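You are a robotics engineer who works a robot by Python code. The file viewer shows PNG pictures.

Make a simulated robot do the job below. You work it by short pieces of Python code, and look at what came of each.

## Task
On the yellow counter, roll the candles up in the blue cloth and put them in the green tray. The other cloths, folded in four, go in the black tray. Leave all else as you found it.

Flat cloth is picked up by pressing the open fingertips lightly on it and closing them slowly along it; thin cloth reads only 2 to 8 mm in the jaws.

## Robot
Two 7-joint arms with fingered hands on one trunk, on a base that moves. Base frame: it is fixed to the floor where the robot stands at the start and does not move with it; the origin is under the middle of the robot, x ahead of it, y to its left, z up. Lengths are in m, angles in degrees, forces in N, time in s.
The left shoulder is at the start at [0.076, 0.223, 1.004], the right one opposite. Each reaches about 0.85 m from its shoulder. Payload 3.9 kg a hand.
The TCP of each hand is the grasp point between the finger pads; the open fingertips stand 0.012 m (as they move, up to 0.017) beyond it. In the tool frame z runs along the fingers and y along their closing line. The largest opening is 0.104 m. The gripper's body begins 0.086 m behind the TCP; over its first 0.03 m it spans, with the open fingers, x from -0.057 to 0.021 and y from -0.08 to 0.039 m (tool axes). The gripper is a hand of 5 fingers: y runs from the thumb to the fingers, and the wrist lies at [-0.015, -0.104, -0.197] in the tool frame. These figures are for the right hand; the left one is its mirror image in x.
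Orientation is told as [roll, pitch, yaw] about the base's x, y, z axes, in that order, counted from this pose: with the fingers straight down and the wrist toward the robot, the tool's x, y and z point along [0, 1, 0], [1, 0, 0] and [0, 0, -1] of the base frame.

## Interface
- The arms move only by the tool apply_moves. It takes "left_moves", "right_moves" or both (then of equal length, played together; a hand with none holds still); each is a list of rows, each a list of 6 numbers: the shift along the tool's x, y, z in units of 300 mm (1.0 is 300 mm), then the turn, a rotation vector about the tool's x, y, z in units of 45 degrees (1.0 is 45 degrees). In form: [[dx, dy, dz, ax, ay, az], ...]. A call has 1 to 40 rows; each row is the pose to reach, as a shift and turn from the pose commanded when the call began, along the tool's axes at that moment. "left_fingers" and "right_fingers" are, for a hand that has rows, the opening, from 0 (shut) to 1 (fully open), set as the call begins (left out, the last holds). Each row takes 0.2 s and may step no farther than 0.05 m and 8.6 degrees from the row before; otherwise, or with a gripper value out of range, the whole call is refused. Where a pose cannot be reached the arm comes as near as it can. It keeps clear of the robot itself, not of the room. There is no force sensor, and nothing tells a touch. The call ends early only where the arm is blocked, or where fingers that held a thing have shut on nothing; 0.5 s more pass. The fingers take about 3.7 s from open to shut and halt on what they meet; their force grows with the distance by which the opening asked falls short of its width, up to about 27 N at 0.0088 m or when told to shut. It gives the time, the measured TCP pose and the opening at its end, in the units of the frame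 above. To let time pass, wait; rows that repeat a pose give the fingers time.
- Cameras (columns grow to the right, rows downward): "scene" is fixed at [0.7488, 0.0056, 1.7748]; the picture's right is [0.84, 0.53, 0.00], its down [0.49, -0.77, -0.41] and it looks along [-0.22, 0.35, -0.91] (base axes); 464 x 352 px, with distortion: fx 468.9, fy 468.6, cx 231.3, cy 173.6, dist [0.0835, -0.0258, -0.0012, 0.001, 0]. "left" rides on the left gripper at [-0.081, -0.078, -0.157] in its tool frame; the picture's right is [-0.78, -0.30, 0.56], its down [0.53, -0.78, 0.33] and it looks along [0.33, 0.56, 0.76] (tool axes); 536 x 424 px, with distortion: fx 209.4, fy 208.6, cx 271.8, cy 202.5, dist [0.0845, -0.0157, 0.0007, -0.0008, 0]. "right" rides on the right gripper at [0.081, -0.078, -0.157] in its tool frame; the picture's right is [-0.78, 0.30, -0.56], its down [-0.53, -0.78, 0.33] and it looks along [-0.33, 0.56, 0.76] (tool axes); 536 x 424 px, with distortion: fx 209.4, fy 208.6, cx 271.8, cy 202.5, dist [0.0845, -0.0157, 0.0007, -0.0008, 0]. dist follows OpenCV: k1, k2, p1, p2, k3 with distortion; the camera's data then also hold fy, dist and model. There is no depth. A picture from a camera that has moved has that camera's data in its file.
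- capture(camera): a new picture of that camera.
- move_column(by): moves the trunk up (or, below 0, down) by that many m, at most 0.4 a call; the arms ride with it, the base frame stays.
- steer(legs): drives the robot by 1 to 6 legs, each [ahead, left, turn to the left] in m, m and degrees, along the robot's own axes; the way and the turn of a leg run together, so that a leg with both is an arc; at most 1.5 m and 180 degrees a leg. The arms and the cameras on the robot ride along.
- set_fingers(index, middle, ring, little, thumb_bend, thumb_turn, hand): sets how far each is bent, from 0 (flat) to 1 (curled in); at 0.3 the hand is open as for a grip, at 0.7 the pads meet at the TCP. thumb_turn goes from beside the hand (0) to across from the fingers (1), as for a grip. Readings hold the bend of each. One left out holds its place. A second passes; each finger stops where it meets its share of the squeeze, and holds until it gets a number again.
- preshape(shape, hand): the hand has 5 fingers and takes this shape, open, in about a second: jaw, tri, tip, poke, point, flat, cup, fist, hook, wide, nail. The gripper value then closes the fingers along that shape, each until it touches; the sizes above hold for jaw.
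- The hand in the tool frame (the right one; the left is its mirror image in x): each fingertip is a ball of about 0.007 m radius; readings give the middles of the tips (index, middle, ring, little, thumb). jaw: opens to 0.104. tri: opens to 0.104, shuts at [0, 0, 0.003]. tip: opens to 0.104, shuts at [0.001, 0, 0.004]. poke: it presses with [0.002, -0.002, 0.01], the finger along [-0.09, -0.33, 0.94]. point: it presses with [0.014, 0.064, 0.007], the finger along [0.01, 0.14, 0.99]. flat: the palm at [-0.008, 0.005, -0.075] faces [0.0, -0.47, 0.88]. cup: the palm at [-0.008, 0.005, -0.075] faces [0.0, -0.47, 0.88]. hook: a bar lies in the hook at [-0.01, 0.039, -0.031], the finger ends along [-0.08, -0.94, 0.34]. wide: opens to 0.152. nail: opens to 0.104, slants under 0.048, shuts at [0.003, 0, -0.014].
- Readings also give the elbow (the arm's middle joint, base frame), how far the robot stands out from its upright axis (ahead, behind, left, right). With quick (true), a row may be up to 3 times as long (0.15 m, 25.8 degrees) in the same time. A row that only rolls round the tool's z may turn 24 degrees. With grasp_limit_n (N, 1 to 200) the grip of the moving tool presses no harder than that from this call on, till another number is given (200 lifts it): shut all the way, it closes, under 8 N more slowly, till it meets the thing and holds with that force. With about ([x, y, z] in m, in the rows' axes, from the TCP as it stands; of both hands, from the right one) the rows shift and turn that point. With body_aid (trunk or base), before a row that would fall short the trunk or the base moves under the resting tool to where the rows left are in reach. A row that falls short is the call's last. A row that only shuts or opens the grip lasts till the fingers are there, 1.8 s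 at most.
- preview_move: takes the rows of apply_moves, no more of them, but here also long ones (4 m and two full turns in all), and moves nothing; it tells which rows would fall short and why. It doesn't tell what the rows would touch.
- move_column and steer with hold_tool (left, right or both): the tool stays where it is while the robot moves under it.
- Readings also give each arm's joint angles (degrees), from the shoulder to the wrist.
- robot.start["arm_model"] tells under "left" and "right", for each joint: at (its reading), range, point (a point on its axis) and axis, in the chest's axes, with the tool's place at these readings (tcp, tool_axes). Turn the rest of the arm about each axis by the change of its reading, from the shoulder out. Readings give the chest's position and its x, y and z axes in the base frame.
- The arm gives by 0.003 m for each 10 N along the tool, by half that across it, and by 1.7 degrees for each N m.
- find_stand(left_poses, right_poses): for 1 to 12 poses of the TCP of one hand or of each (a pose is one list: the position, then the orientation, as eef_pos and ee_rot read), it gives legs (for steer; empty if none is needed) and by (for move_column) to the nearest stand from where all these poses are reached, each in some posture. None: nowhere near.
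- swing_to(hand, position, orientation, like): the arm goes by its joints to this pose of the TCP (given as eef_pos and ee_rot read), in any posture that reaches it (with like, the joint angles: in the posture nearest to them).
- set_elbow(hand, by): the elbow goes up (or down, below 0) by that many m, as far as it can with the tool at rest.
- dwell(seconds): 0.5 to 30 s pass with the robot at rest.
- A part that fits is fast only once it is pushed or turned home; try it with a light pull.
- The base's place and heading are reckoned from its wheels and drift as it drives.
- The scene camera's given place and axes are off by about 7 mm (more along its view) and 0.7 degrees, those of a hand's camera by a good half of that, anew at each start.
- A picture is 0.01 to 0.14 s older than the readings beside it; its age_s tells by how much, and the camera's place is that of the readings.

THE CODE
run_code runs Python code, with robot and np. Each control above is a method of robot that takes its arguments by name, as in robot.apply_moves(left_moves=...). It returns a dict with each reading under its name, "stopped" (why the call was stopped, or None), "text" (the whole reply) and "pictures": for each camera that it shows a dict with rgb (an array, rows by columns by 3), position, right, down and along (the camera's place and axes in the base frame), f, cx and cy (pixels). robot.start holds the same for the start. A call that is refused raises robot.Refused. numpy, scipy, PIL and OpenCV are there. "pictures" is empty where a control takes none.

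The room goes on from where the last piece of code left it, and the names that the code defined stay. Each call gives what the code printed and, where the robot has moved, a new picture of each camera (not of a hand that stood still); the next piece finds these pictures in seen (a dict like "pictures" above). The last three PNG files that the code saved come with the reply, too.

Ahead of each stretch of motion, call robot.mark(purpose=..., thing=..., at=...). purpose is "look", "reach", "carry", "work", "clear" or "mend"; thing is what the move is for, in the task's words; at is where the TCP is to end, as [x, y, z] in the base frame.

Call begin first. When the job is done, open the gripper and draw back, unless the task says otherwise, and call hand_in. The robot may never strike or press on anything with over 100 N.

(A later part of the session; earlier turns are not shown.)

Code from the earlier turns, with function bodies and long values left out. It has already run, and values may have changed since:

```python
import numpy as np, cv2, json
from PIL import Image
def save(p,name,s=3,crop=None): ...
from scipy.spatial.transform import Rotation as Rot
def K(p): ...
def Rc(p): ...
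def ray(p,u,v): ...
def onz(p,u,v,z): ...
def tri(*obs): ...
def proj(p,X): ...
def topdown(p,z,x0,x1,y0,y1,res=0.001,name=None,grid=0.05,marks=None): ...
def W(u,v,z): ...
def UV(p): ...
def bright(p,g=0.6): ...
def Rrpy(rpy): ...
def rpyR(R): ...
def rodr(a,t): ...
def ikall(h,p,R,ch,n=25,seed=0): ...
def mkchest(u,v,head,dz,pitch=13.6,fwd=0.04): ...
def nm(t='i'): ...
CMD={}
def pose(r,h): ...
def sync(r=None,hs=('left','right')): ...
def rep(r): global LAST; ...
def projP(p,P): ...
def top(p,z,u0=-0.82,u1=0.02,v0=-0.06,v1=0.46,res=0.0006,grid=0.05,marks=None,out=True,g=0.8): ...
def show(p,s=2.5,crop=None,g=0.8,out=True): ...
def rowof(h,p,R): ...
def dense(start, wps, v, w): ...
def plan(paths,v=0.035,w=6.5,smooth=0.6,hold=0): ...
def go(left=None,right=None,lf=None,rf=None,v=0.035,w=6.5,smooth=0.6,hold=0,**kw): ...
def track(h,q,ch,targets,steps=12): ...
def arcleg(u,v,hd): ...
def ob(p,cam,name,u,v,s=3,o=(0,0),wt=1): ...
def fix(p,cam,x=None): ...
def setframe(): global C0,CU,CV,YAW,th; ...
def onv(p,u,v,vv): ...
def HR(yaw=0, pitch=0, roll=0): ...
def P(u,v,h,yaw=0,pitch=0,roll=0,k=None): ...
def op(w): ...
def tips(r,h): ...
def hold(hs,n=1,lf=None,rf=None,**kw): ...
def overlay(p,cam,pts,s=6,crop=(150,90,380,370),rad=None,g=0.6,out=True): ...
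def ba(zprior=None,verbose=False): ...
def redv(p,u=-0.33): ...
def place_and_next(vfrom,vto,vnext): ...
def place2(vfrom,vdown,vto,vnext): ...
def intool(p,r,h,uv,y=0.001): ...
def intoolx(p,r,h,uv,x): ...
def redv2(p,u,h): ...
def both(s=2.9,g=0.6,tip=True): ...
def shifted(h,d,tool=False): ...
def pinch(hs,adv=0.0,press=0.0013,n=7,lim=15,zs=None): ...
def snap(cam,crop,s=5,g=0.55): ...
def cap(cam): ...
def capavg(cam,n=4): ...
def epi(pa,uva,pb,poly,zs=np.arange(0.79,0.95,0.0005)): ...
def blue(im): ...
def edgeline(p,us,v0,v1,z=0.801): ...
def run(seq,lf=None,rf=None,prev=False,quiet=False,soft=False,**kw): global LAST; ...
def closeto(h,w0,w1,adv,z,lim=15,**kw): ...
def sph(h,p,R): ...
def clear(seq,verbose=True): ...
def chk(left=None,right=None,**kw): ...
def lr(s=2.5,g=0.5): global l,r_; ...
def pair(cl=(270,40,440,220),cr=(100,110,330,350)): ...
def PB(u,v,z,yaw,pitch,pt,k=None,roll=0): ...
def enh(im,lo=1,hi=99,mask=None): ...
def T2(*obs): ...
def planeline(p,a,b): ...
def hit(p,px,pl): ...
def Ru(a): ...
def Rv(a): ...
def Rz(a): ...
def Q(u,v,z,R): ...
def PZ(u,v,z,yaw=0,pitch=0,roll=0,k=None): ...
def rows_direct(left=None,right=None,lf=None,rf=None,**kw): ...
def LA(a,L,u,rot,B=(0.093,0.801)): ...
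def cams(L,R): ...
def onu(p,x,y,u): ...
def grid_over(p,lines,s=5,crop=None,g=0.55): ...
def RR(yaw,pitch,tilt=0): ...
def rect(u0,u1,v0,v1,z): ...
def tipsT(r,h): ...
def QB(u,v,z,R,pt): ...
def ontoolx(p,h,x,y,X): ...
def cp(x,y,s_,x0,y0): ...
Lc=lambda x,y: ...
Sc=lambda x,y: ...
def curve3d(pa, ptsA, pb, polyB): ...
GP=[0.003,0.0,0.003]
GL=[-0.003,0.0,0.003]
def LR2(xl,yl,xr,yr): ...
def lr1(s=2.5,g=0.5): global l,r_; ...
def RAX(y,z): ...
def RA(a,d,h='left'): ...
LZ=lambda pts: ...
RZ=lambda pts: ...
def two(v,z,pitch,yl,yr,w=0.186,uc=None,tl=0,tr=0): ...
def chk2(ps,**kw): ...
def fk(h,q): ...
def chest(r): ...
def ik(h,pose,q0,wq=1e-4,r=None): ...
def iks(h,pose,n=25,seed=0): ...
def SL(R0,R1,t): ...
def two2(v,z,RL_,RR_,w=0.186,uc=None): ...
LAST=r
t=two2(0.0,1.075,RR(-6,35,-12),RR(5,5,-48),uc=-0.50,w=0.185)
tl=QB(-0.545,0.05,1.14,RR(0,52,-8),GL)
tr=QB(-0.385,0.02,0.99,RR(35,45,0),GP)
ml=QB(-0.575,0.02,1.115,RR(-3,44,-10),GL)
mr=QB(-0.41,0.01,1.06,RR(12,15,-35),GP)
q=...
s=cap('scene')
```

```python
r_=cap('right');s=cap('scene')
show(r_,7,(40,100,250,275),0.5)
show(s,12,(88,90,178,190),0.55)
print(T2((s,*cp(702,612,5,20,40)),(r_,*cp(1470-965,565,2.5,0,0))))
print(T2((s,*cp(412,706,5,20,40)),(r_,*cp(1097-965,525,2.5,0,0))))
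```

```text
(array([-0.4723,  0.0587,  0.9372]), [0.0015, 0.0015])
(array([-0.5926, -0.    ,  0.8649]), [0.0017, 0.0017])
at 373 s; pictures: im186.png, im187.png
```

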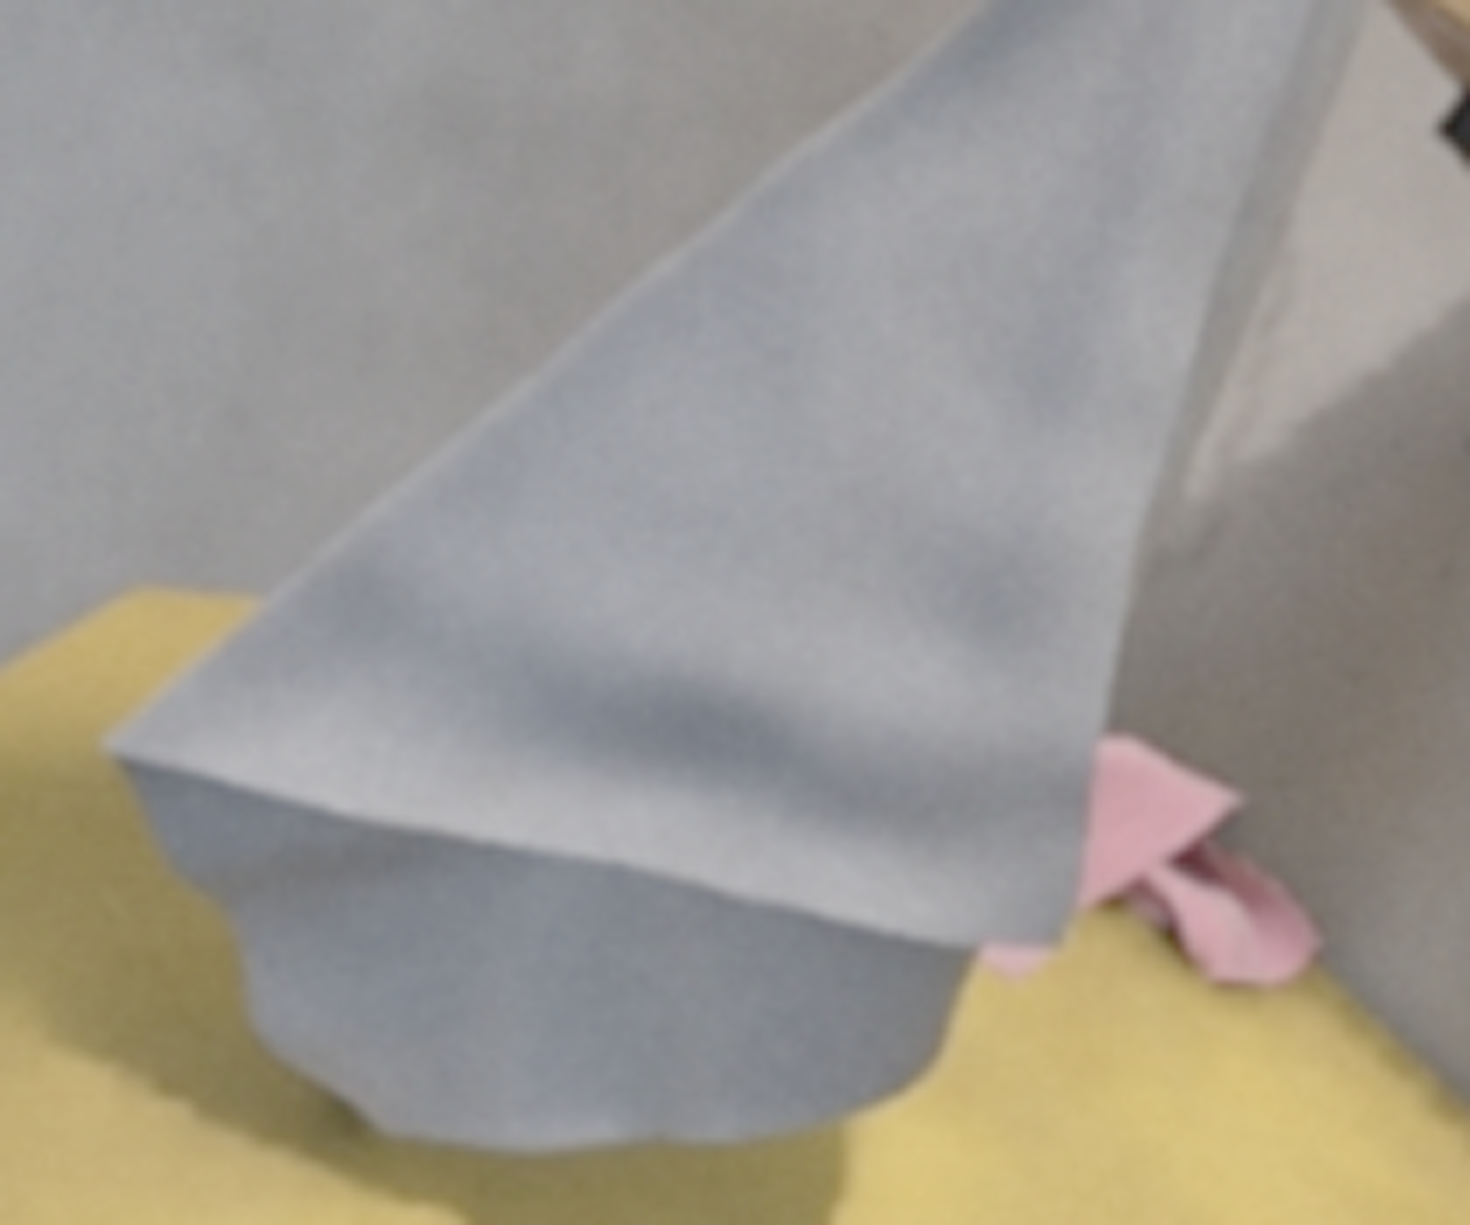

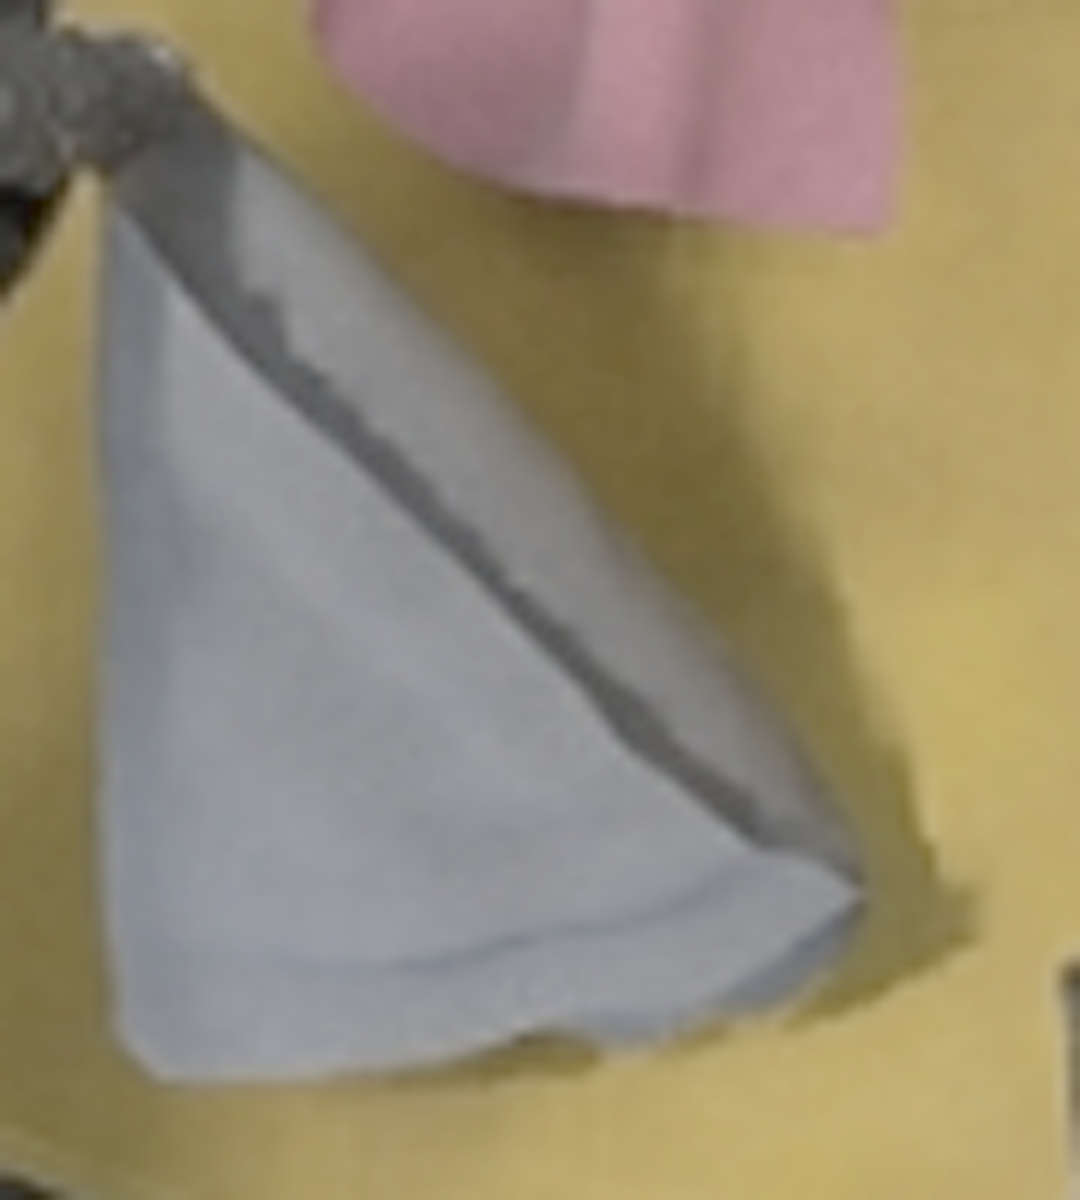

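```python
l=capavg('left',3);r_=capavg('right',3)
Image.fromarray(np.hstack([show(l,9,(260,210,360,310),.45,False),show(r_,9,(190,0,290,100),.45,False)])).save(nm())
print(T2((s,*cp(865,895,12,88,90)),(r_,*cp(1062,945,7,40,100))))
SZ=lambda pts:[cp(x,y,12,88,90) for x,y in pts]
RZ=lambda pts:[cp(x,y,7,40,100) for x,y in pts]
print('hem1');curve3d(r_,RZ([(1085,860),(1105,730),(1145,520),(1230,250)]),s,SZ([(865,895),(820,865),(770,850),(630,745),(400,510),(240,360),(115,190)]))
print('hem2');curve3d(r_,RZ([(980,947),(850,920),(620,865),(340,815),(110,745)]),s,SZ([(865,895),(780,950),(700,1000),(540,1030),(400,1065),(165,1082),(115,1030)]));
```

```text
(array([-0.4774,  0.0612,  0.9181]), [0.0012, 0.0012])
hem1
[194.5 222.4] (array([-0.4791,  0.0558,  0.9355]), 0.0001)
[197.4 203.8] (array([-0.486 ,  0.0483,  0.9586]), 0.0001)
[203.1 173.8] (array([-0.4989,  0.0433,  0.9921]), 0.0001)
[215.2 135.2] (array([-0.5113,  0.0401,  1.0358]), 0.0001)
hem2
[179.5 234.8] (array([-0.4859,  0.0561,  0.9101]), 0.0001)
[160.9 230.9] (array([-0.498 ,  0.0382,  0.9086]), 0.0)
[128.1 223.1] (array([-0.5279,  0.0238,  0.8972]), 0.0)
[ 88.1 215.9] (array([-0.5634,  0.0105,  0.8796]), 0.0002)
[ 55.2 205.9] (array([-0.6102,  0.0107,  0.8572]), 0.0)
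at 373 s; pictures: i188.png
```

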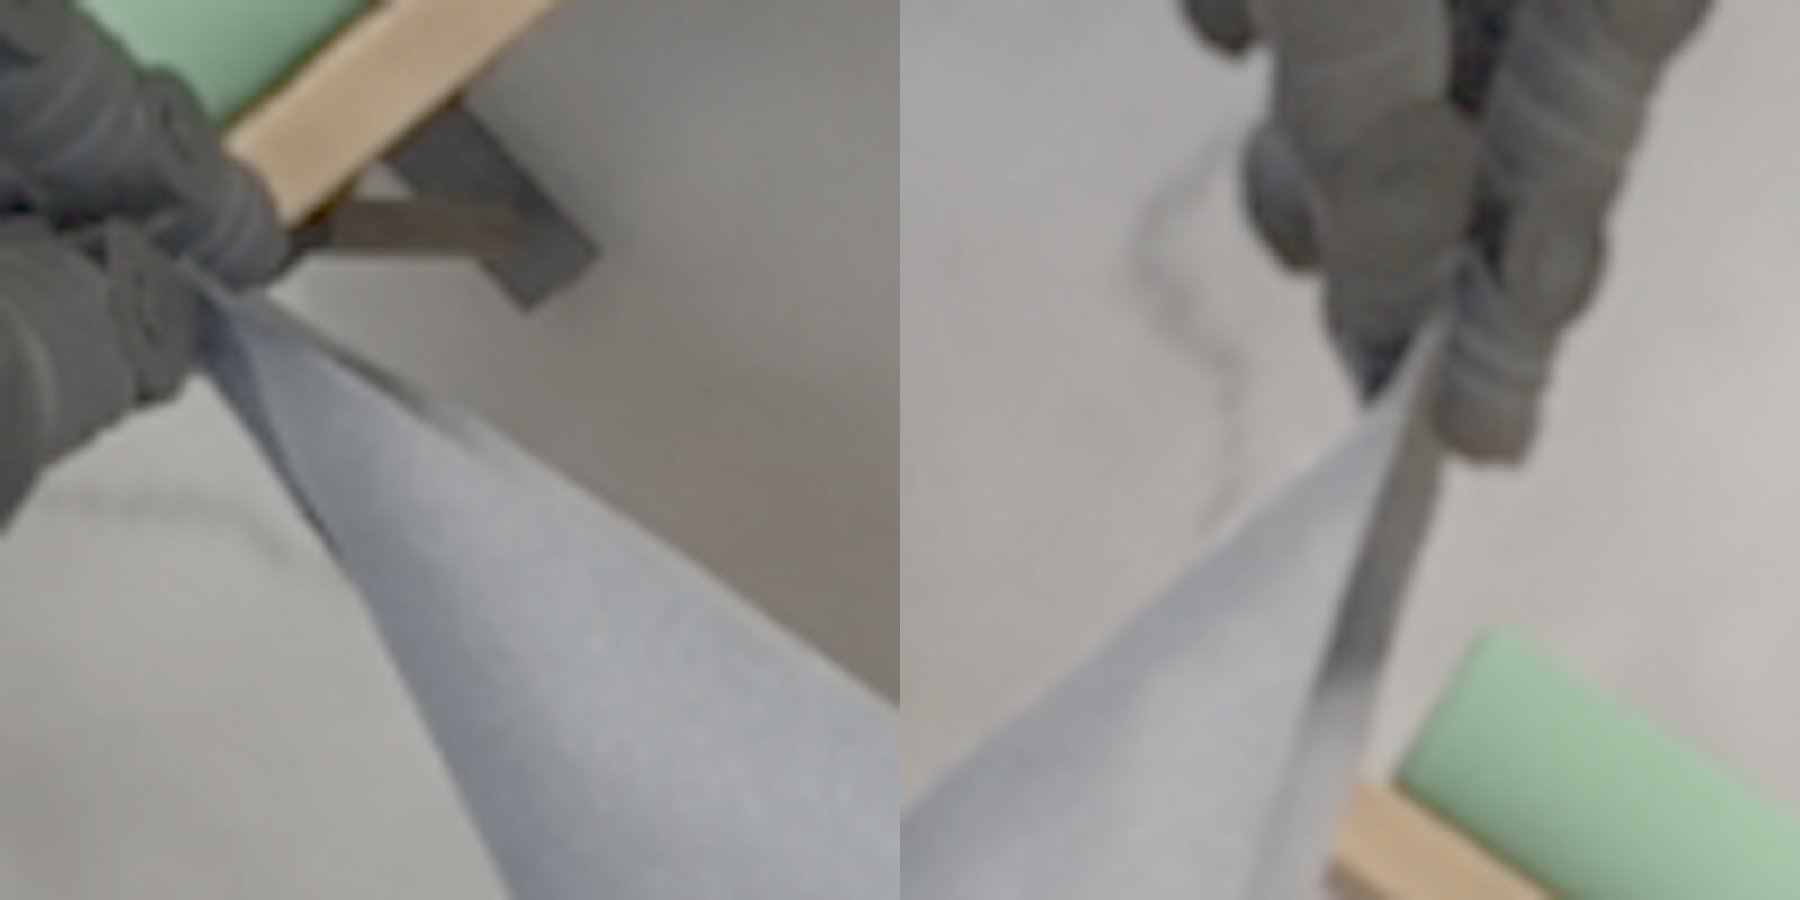

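```python
Rr=RA(18,3,'right')
GA=(-0.489,0.052,0.928)
pre=QB(-0.448,0.064,0.932,Rr,GP)
mid=QB(-0.405,0.045,0.955,SL(CMD['right'][1],Rr,0.65),GP)
print(np.degrees(Rot.from_matrix(CMD['right'][1].T@Rr).magnitude()))
chk(right=[mid,pre,QB(*GA,Rr,GP)],w=8)
q=LAST['right_joint angles']
for p_ in plan({'right':[mid,pre]},0.035,8)['right'][::3]+[QB(*GA,Rr,GP)]:
    q,e_,el=ik('right',p_,q);print(q.round(),round(e_,4),el.round(2))
```

```text
90.86747694756653
clear {}
15 rows every row is in reach
right 
[ -1.  29.   5. 115.  81. -45. -41.] 0.0 [-0.24 -0.42  0.96]
[  7.  30.   1. 104.  90. -55. -29.] 0.0 [-0.23 -0.39  0.96]
[ 15.  29.  -2.  89.  99. -65. -21.] 0.0 [-0.23 -0.34  0.97]
[ 23.  24.  -6.  71. 105. -74. -13.] 0.0 [-0.25 -0.3   0.97]
[ 29.  19.  -8.  55. 109. -80.  -8.] 0.0 [-0.28 -0.27  0.98]
[ 25.  16. -10.  63. 107. -75.  -6.] 0.0 [-0.3  -0.28  0.96]
at 373 s; pictures: scene
```

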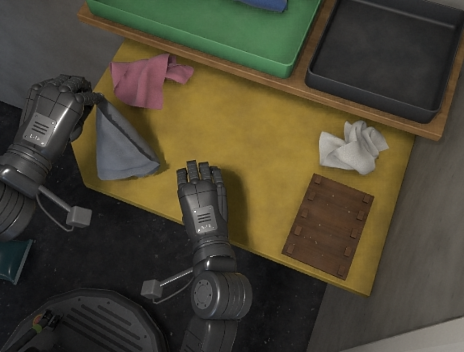

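```python
robot.mark(purpose='reach',thing='grey cloth',at=list(map(float,QB(*GA,Rr,GP)[0])))
r=go(right=[mid,pre],w=8,soft=True)
rprev=r_;r_=cap('right');s=cap('scene')
Image.fromarray(np.hstack([show(r_,4,(110,90,340,340),.5,False),show(s,8,(90,90,215,215),.55,False)])).save(nm())
```

```text
t 375.7 stopped None
  left uvz [-0.5474  0.048   1.1423] rot [12.6, -51.4, 91.4] w 0.0 elb [-0.81 -0.14  1.01] q [44, 1, -65, 119, 137, 99, -135]
  right uvz [-0.4468  0.0645  0.9302] rot [86.9, -0.1, 119.7] w 0.0273 elb [-0.28 -0.27  0.98] q [28, 20, -10, 57, 111, -79, -8]
at 376 s; pictures: scene, right, i189.png
```

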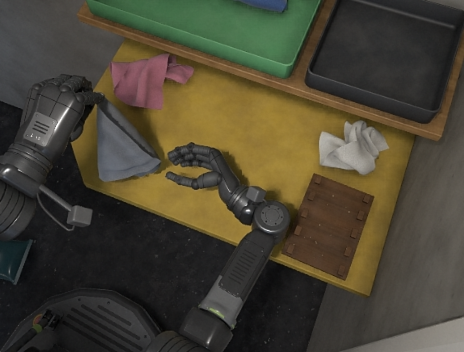

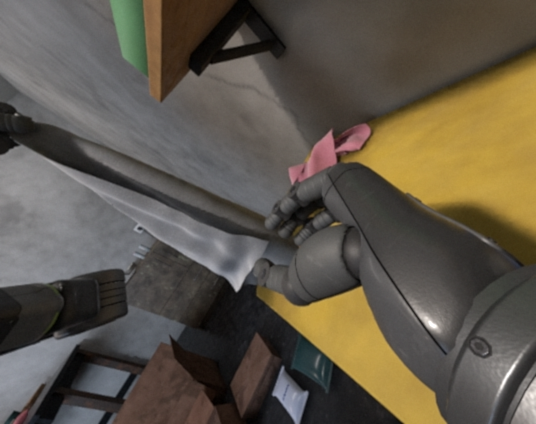

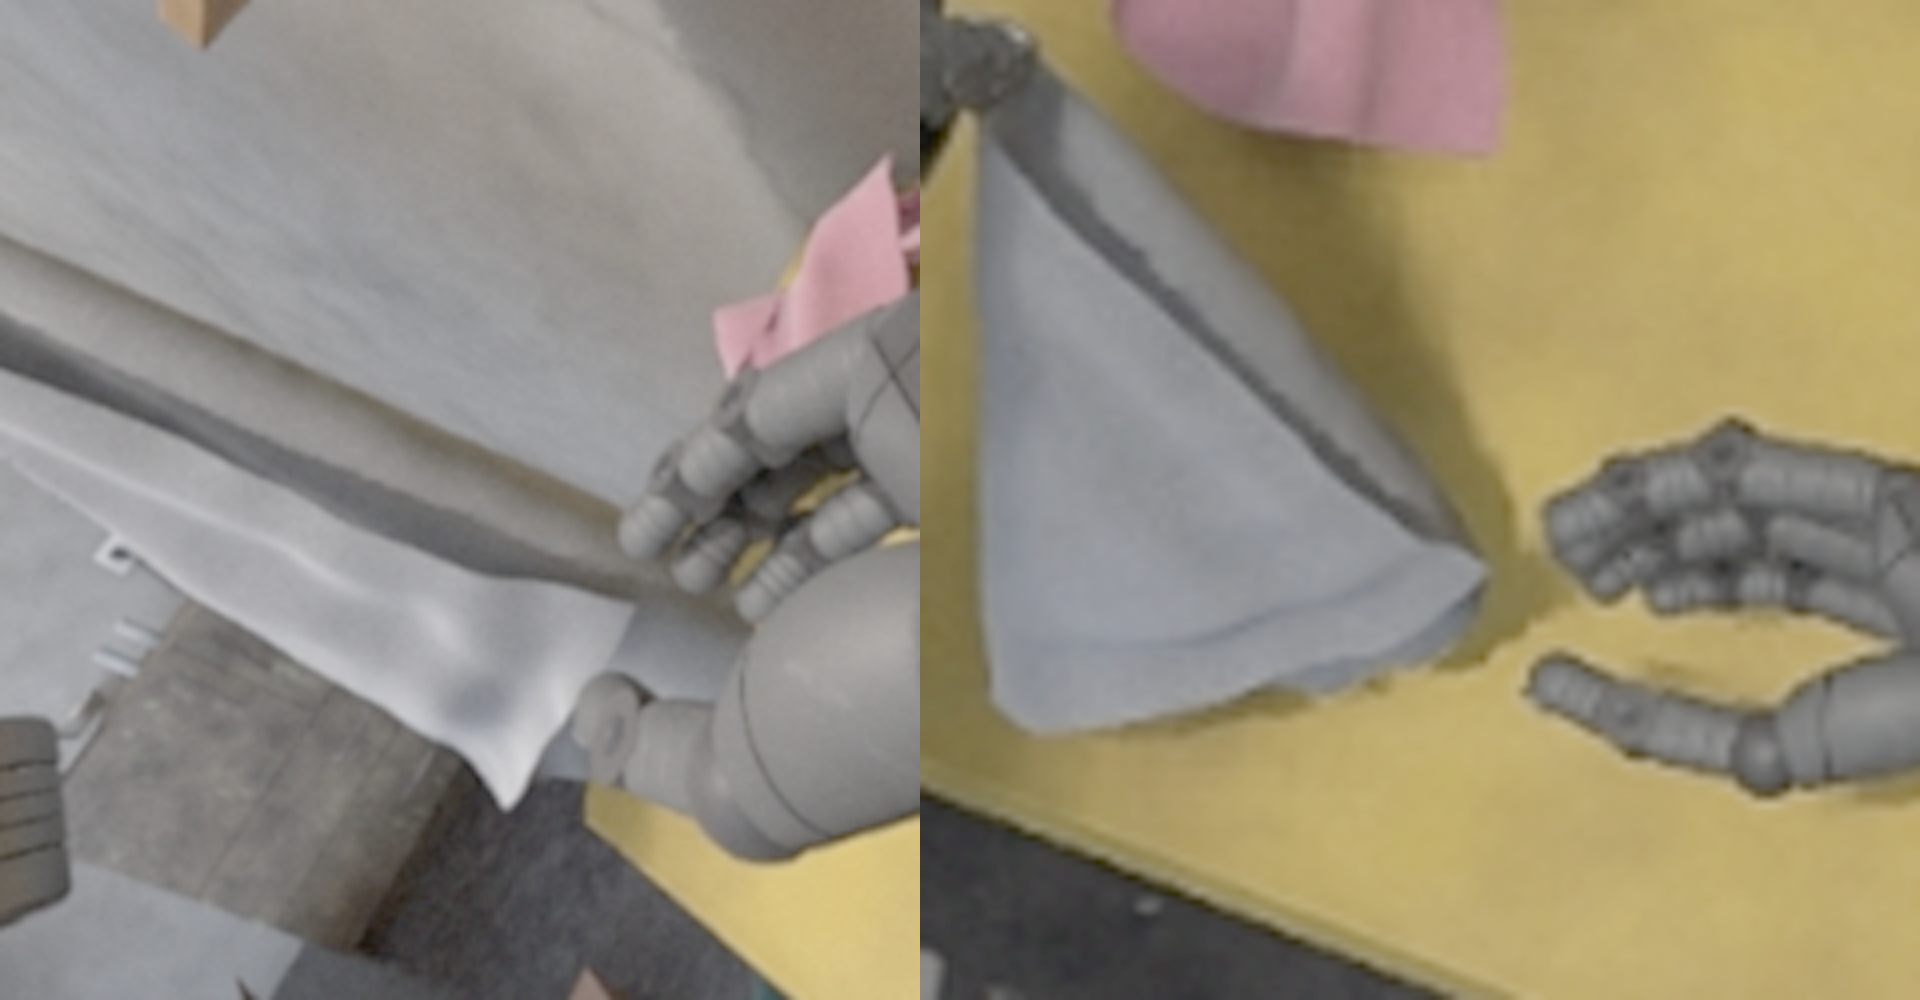

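```python
X,e_=T2((rprev,*cp(1062,945,7,40,100)),(r_,*cp(634,603,4,110,90)),(s,*cp(1488-920,572,8,90,90)));print(X,e_)
X2,e_=T2((rprev,*cp(1062,945,7,40,100)),(r_,*cp(634,603,4,110,90)));print(X2,e_)
GA=tuple(X2+np.array([-0.012,-0.008,0.010]))
print(GA)
r=go(right=[QB(*GA,Rr,GP)],v=0.02,soft=True)
r_=cap('right');s=cap('scene')
Image.fromarray(np.hstack([show(r_,7,(210,170,340,310),.5,False),show(s,12,(120,125,200,207),.55,False)[:980]])).save(nm())
```

```text
[-0.4804  0.0684  0.9161] [0.0021, 0.002, 0.0001]
[-0.4803  0.0684  0.9161] [0.002, 0.002]
(np.float64(-0.4923), np.float64(0.0604), np.float64(0.9261))
t 376.9 stopped None
  left uvz [-0.5478  0.0481  1.1423] rot [12.6, -51.4, 91.4] w 0.0 elb [-0.81 -0.14  1.01] q [44, 1, -65, 119, 137, 99, -135]
  right uvz [-0.4911  0.0615  0.924 ] rot [87.0, -0.1, 119.7] w 0.0273 elb [-0.3  -0.28  0.97] q [26, 16, -12, 62, 109, -74, -7]
at 377 s; pictures: scene, right, i190.png
```

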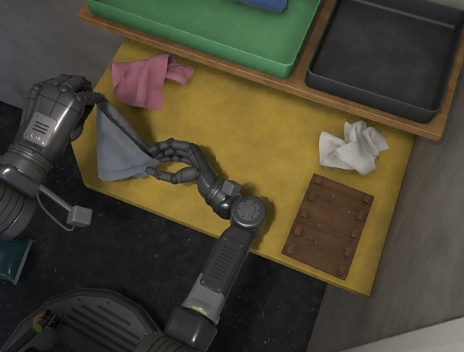

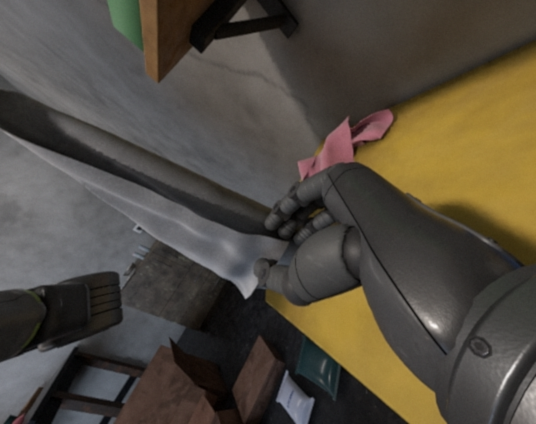

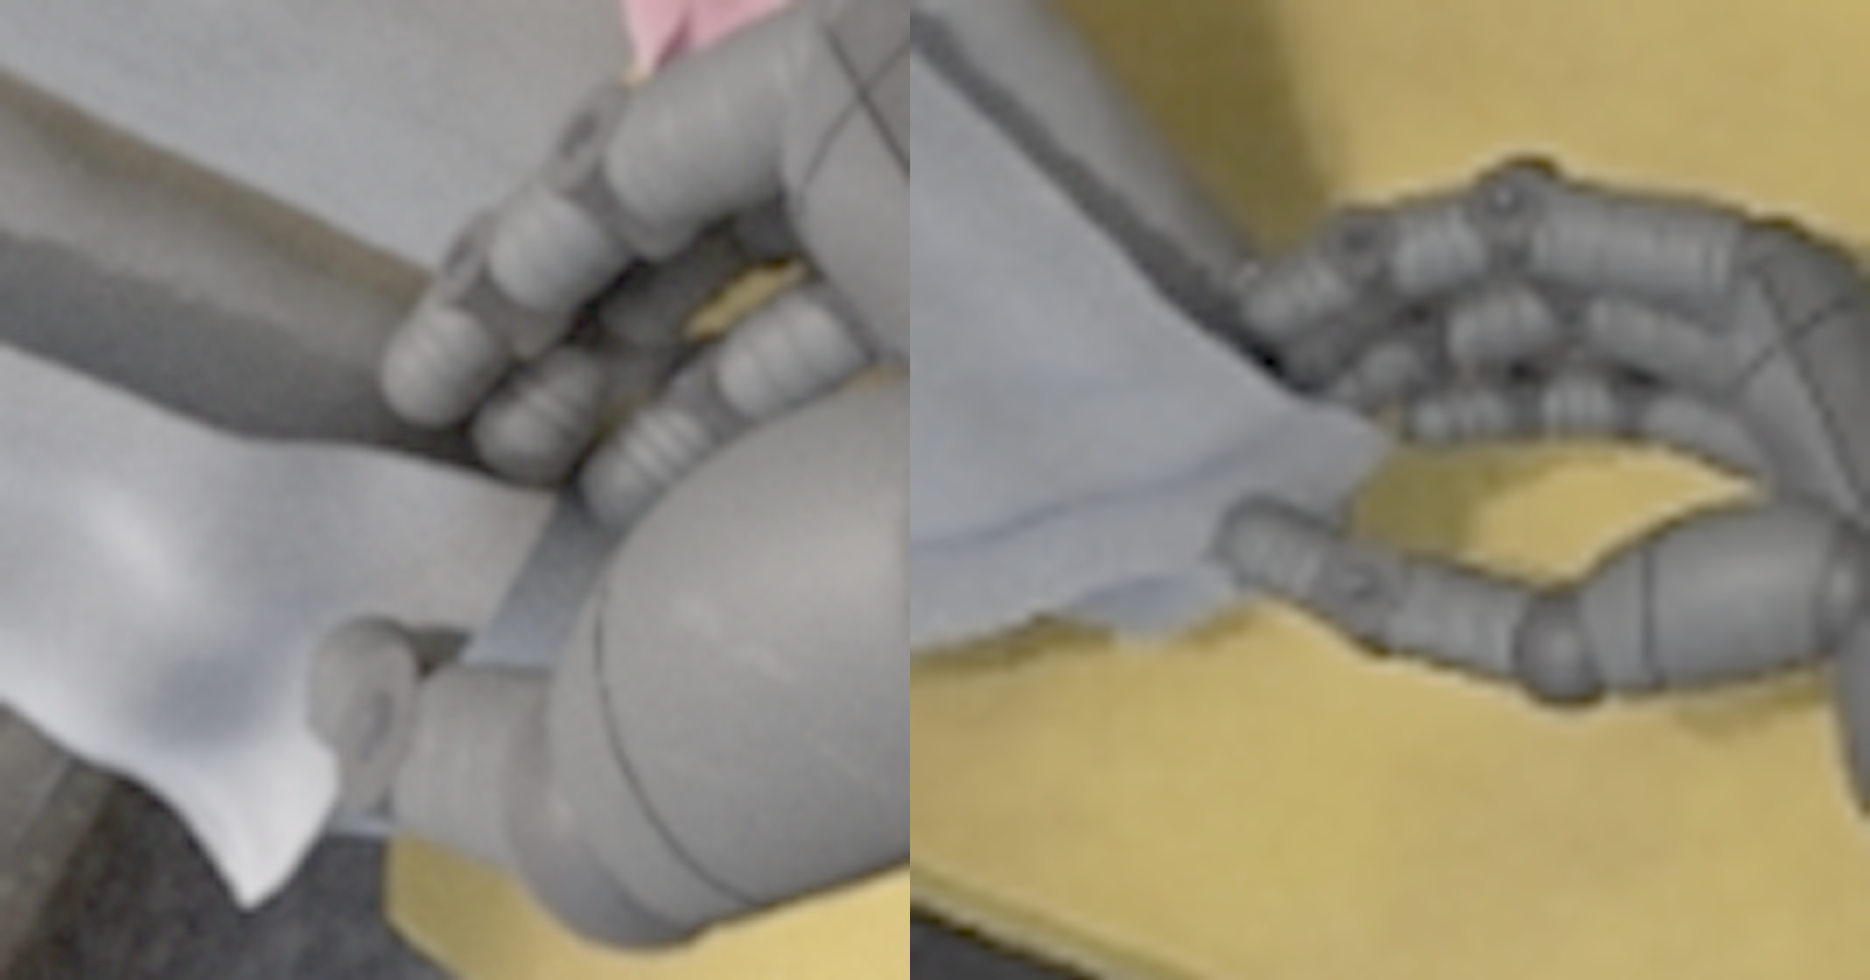

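```python
r=run({'right':[CMD['right']]*6},rf=0.0,soft=True,grasp_limit_n=20)
UC=-0.485
a=two2(-0.005,1.075,RR(-5,40,-14),RR(20,40,-12),w=0.219)
m=(QB(-0.572,0.03,1.12,SL(CMD['left'][1],a[0][1],0.5),GL),QB(-0.415,0.035,0.985,SL(CMD['right'][1],a[1][1],0.5),GP))
seq=plan({'left':[m[0],a[0]],'right':[m[1],a[1]]},0.03,7)
def dists(seq): return [round(float(np.linalg.norm((L_[0]+L_[1]@GL)-(R_[0]+R_[1]@GP))),3) for L_,R_ in zip(seq['left'],seq['right'])]
print(dists(seq));chk2([m,a],v=0.03,w=7)
r_=cap('right');show(r_,7,(210,170,340,310),.5)
```

```text
t 380.3 stopped None
  left uvz [-0.5476  0.0479  1.1423] rot [12.6, -51.4, 91.4] w 0.0 elb [-0.81 -0.14  1.01] q [44, 1, -65, 119, 137, 99, -135]
  right uvz [-0.4906  0.0613  0.9242] rot [87.0, 0.0, 119.6] w 0.0 elb [-0.3  -0.28  0.97] q [26, 16, -12, 62, 109, -74, -6]
[0.217, 0.211, 0.206, 0.203, 0.202, 0.204, 0.204, 0.202, 0.199, 0.199, 0.202, 0.207, 0.214, 0.219]
clear {}
15 rows every row is in reach
left
at 382 s; pictures: scene, right, im191.png
```

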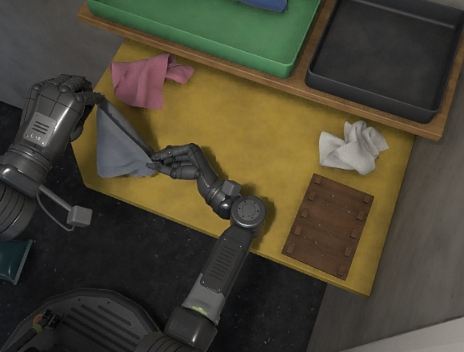

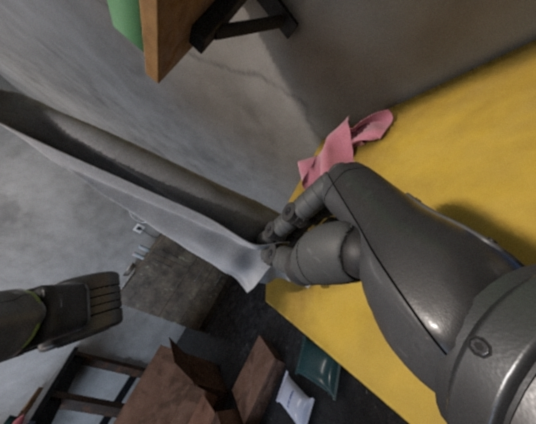

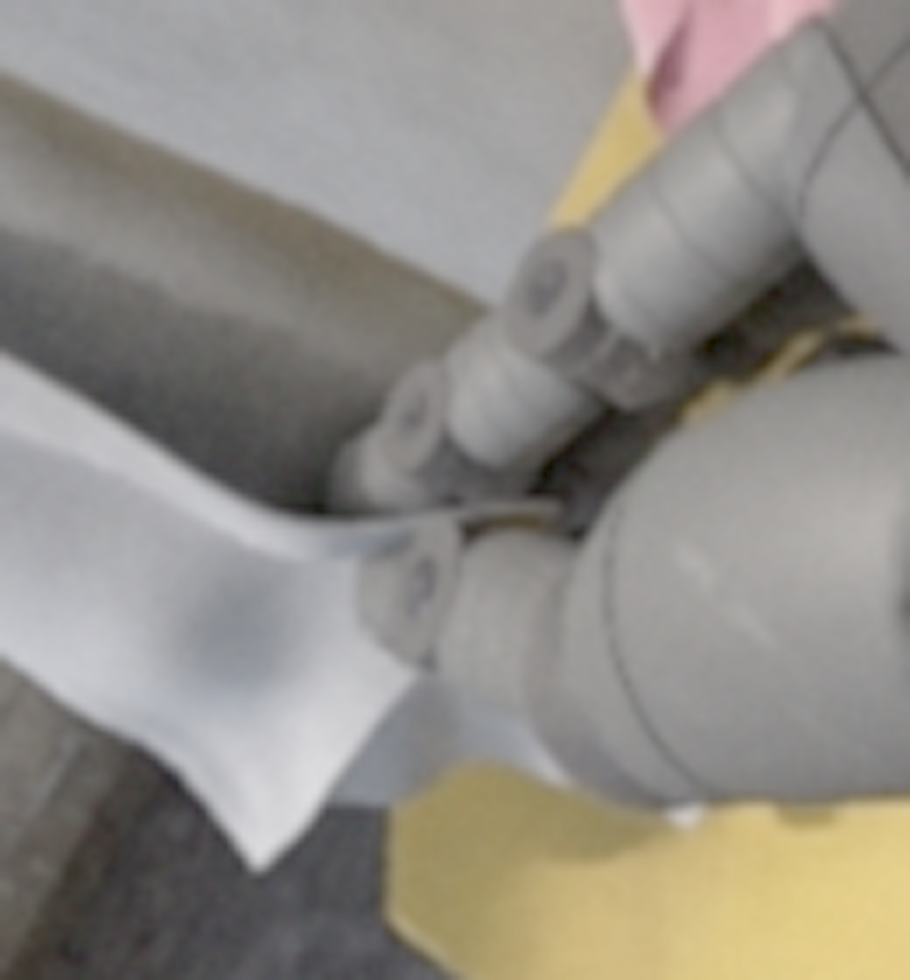

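```python
robot.mark(purpose='work',thing='grey cloth',at=list(map(float,a[1][0])))
r=go(left=[m[0],a[0]],right=[m[1],a[1]],v=0.03,w=7,hold=1)
def lrF(g=0.5):
    global l,r_
    l,r_=cap('left'),cap('right');Image.fromarray(np.hstack([show(l,2.5,(150,0,536,424),g,False),show(r_,2.5,(0,0,386,424),g,False)])).save(nm())
lrF(); s=cap('scene'); show(s,5,(20,70,260,280),0.6)
```

```text
t 386.0 stopped None
  left uvz [-0.5961 -0.008   1.0787] rot [17.6, -37.6, 85.6] w 0.0 elb [-0.85 -0.18  0.98] q [36, 7, -66, 132, 143, 107, -143]
  right uvz [-0.3732 -0.0073  1.0779] rot [15.4, -43.3, 111.3] w 0.0 elb [-0.21 -0.44  0.98] q [-5, 35, 9, 136, 52, -45, 6]
at 388 s; pictures: scene, right, left, i192.png, im193.png
```

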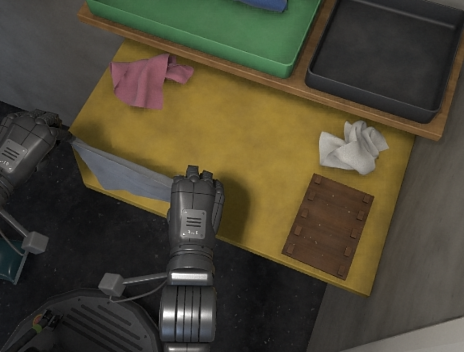

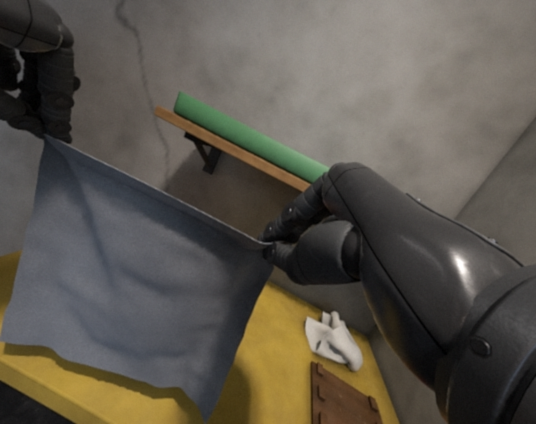

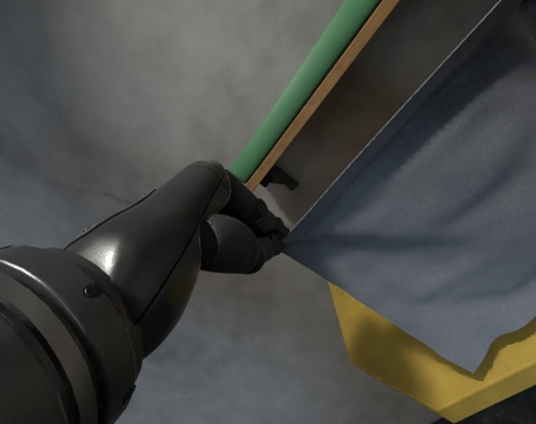

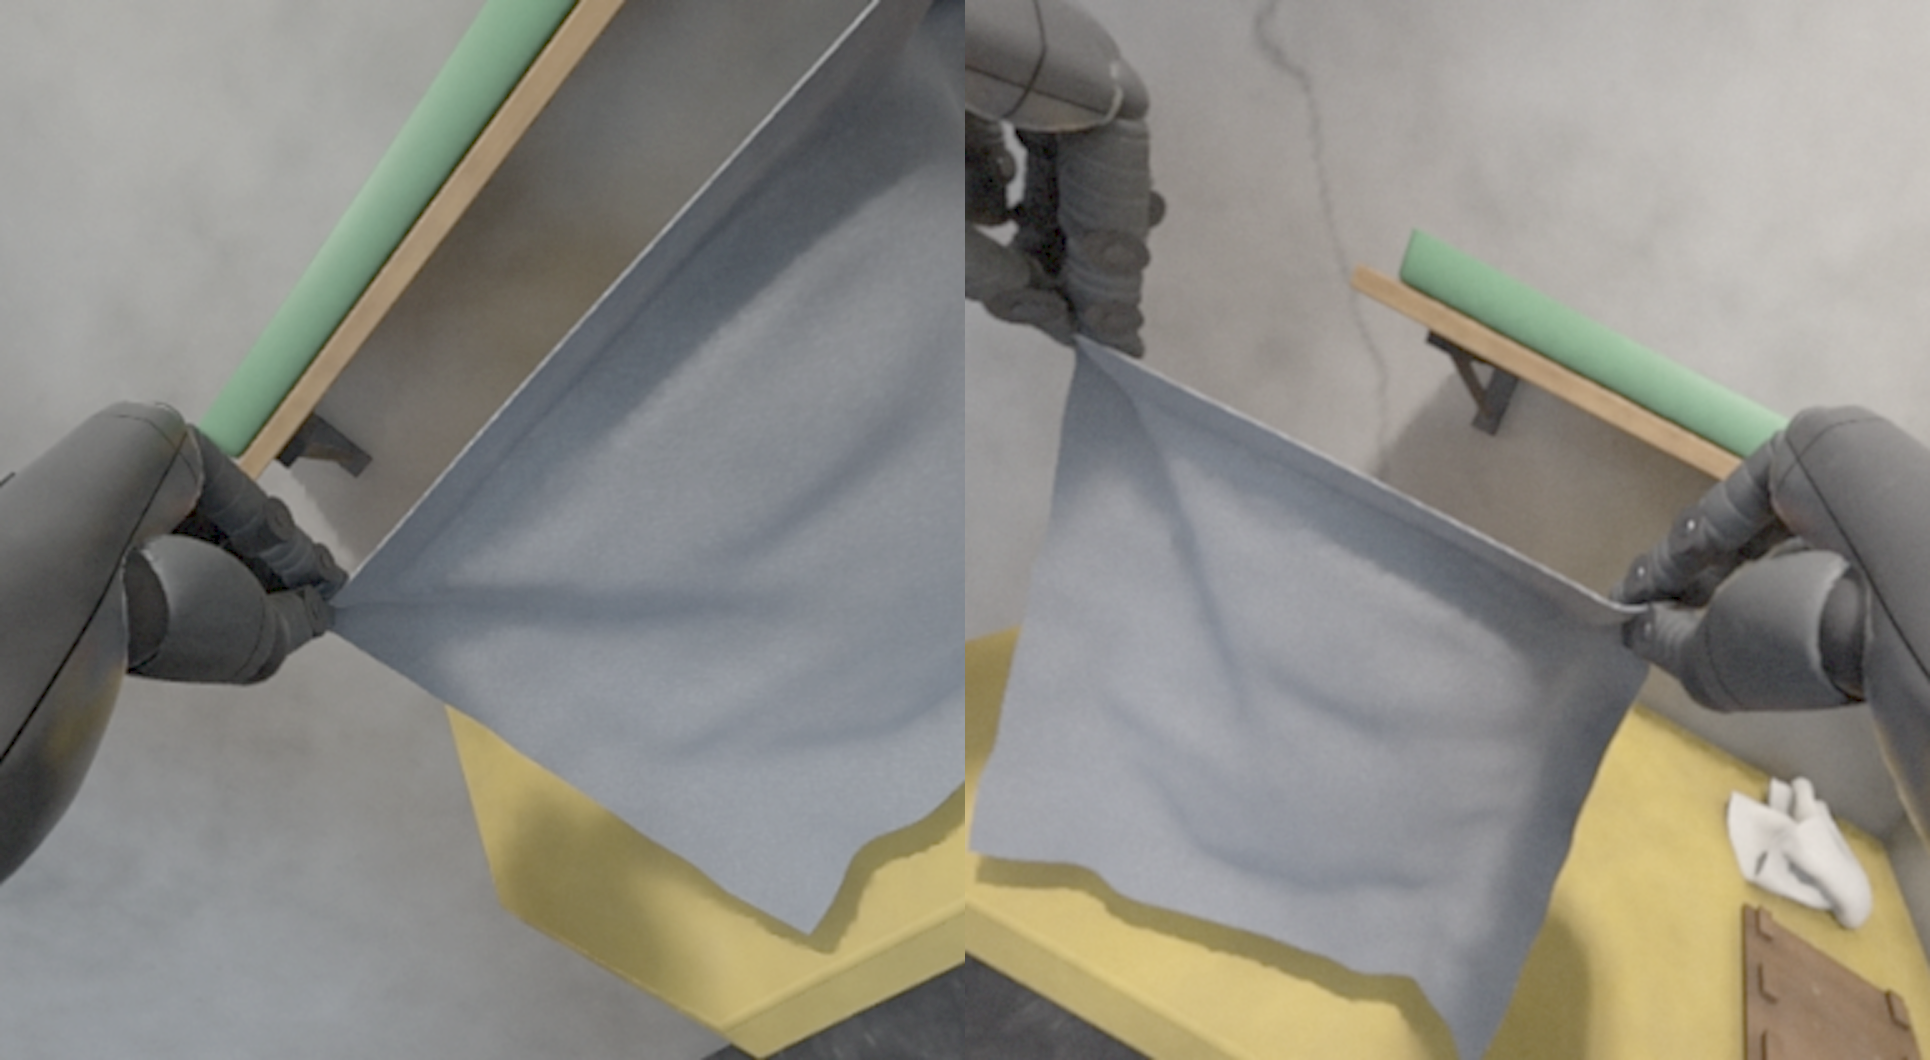

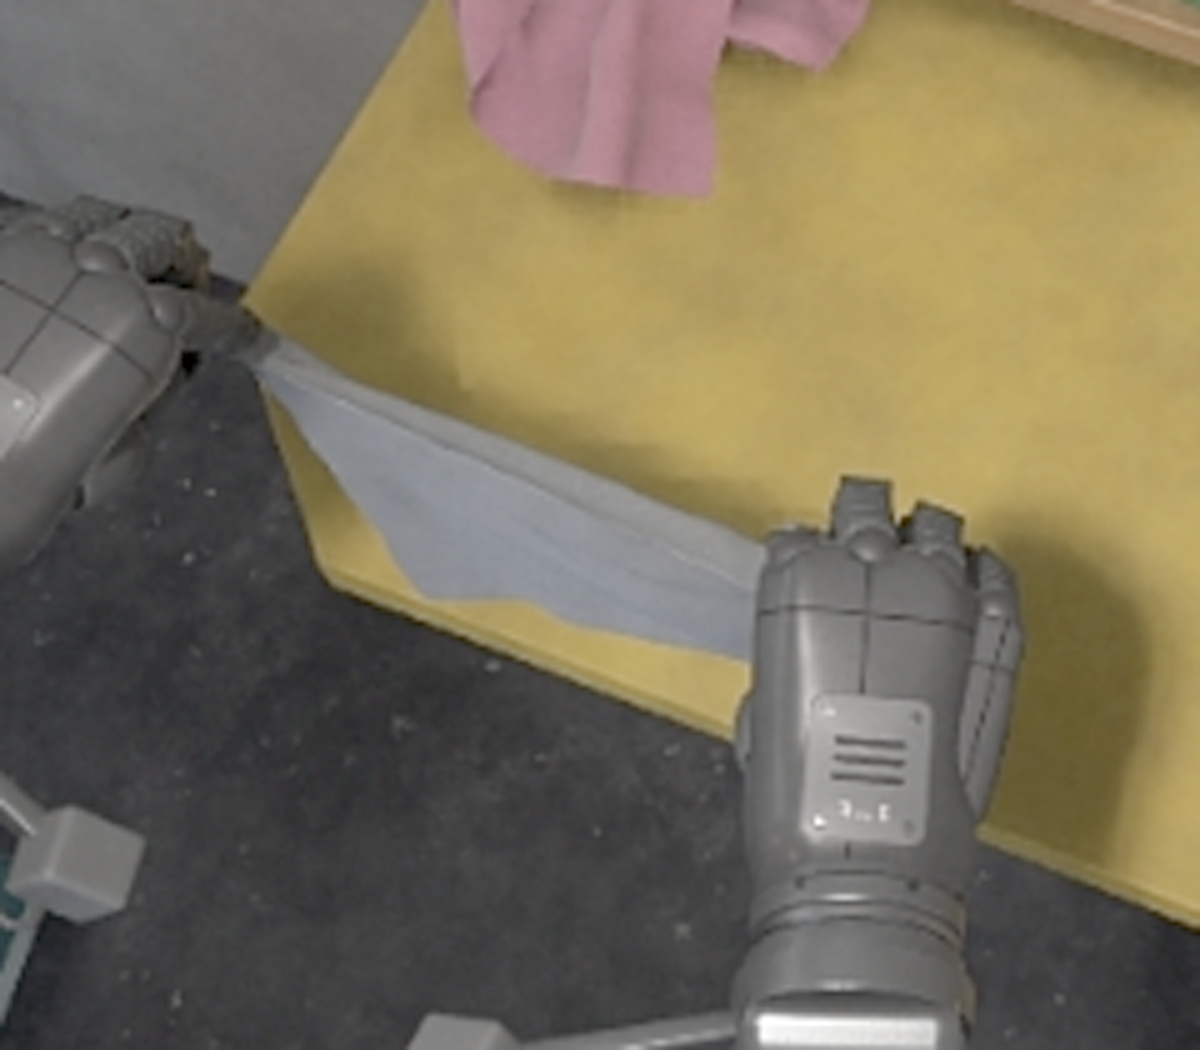

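```python
print('BL',T2((l,*cp(810,936,2.5,150,0)),(r_,*cp(969-965,850,2.5,0,0))),T2((l,*cp(810,936,2.5,150,0)),(r_,*cp(969-965,850,2.5,0,0)),(s,*cp(425,597,5,20,70))))
print('chamfer corner',T2((l,*cp(722,1026,2.5,150,0)),(r_,*cp(968-965,903,2.5,0,0))))
LZ=lambda pts:[cp(x,y,2.5,150,0) for x,y in pts]
RZ=lambda pts:[cp(x-965,y,2.5,0,0) for x,y in pts]
curve3d(r_,RZ([(1080,866),(1130,898),(1250,935),(1380,975)]),s,[cp(x,y,5,20,70) for x,y in [(425,597),(520,600),(575,622),(750,660),(800,675)]])
E=[(u,0,0.8) for u in np.linspace(-0.653,-0.3,10)]
grid_over(r_,[(E,(255,0,0),'')],3,(0,224,300,424));
grid_over(l,[(E+[(-0.653,0,0.8),(-0.752,0.1,0.8)],(255,0,0),'')],4,(336,274,536,424));
```

```text
BL (array([-0.585 , -0.011 ,  0.8399]), [0.0009, 0.0009]) (array([-0.5885, -0.0068,  0.8344]), [0.002, 0.0019, 0.0025])
chamfer corner (array([-0.7939,  0.1839,  0.4464]), [0.0057, 0.0057])
[ 45.5 345.9] (array([-0.5586,  0.0131,  0.8183]), 0.0001)
[ 65.5 358.7] (array([-0.5314,  0.0145,  0.8128]), 0.0001)
[113.5 373.5] (array([-0.4735,  0.023 ,  0.8135]), 0.0)
[165.5 389.5] (array([-0.4115,  0.0088,  0.861 ]), 0.0092)
at 388 s; pictures: i194.png, i195.png
```

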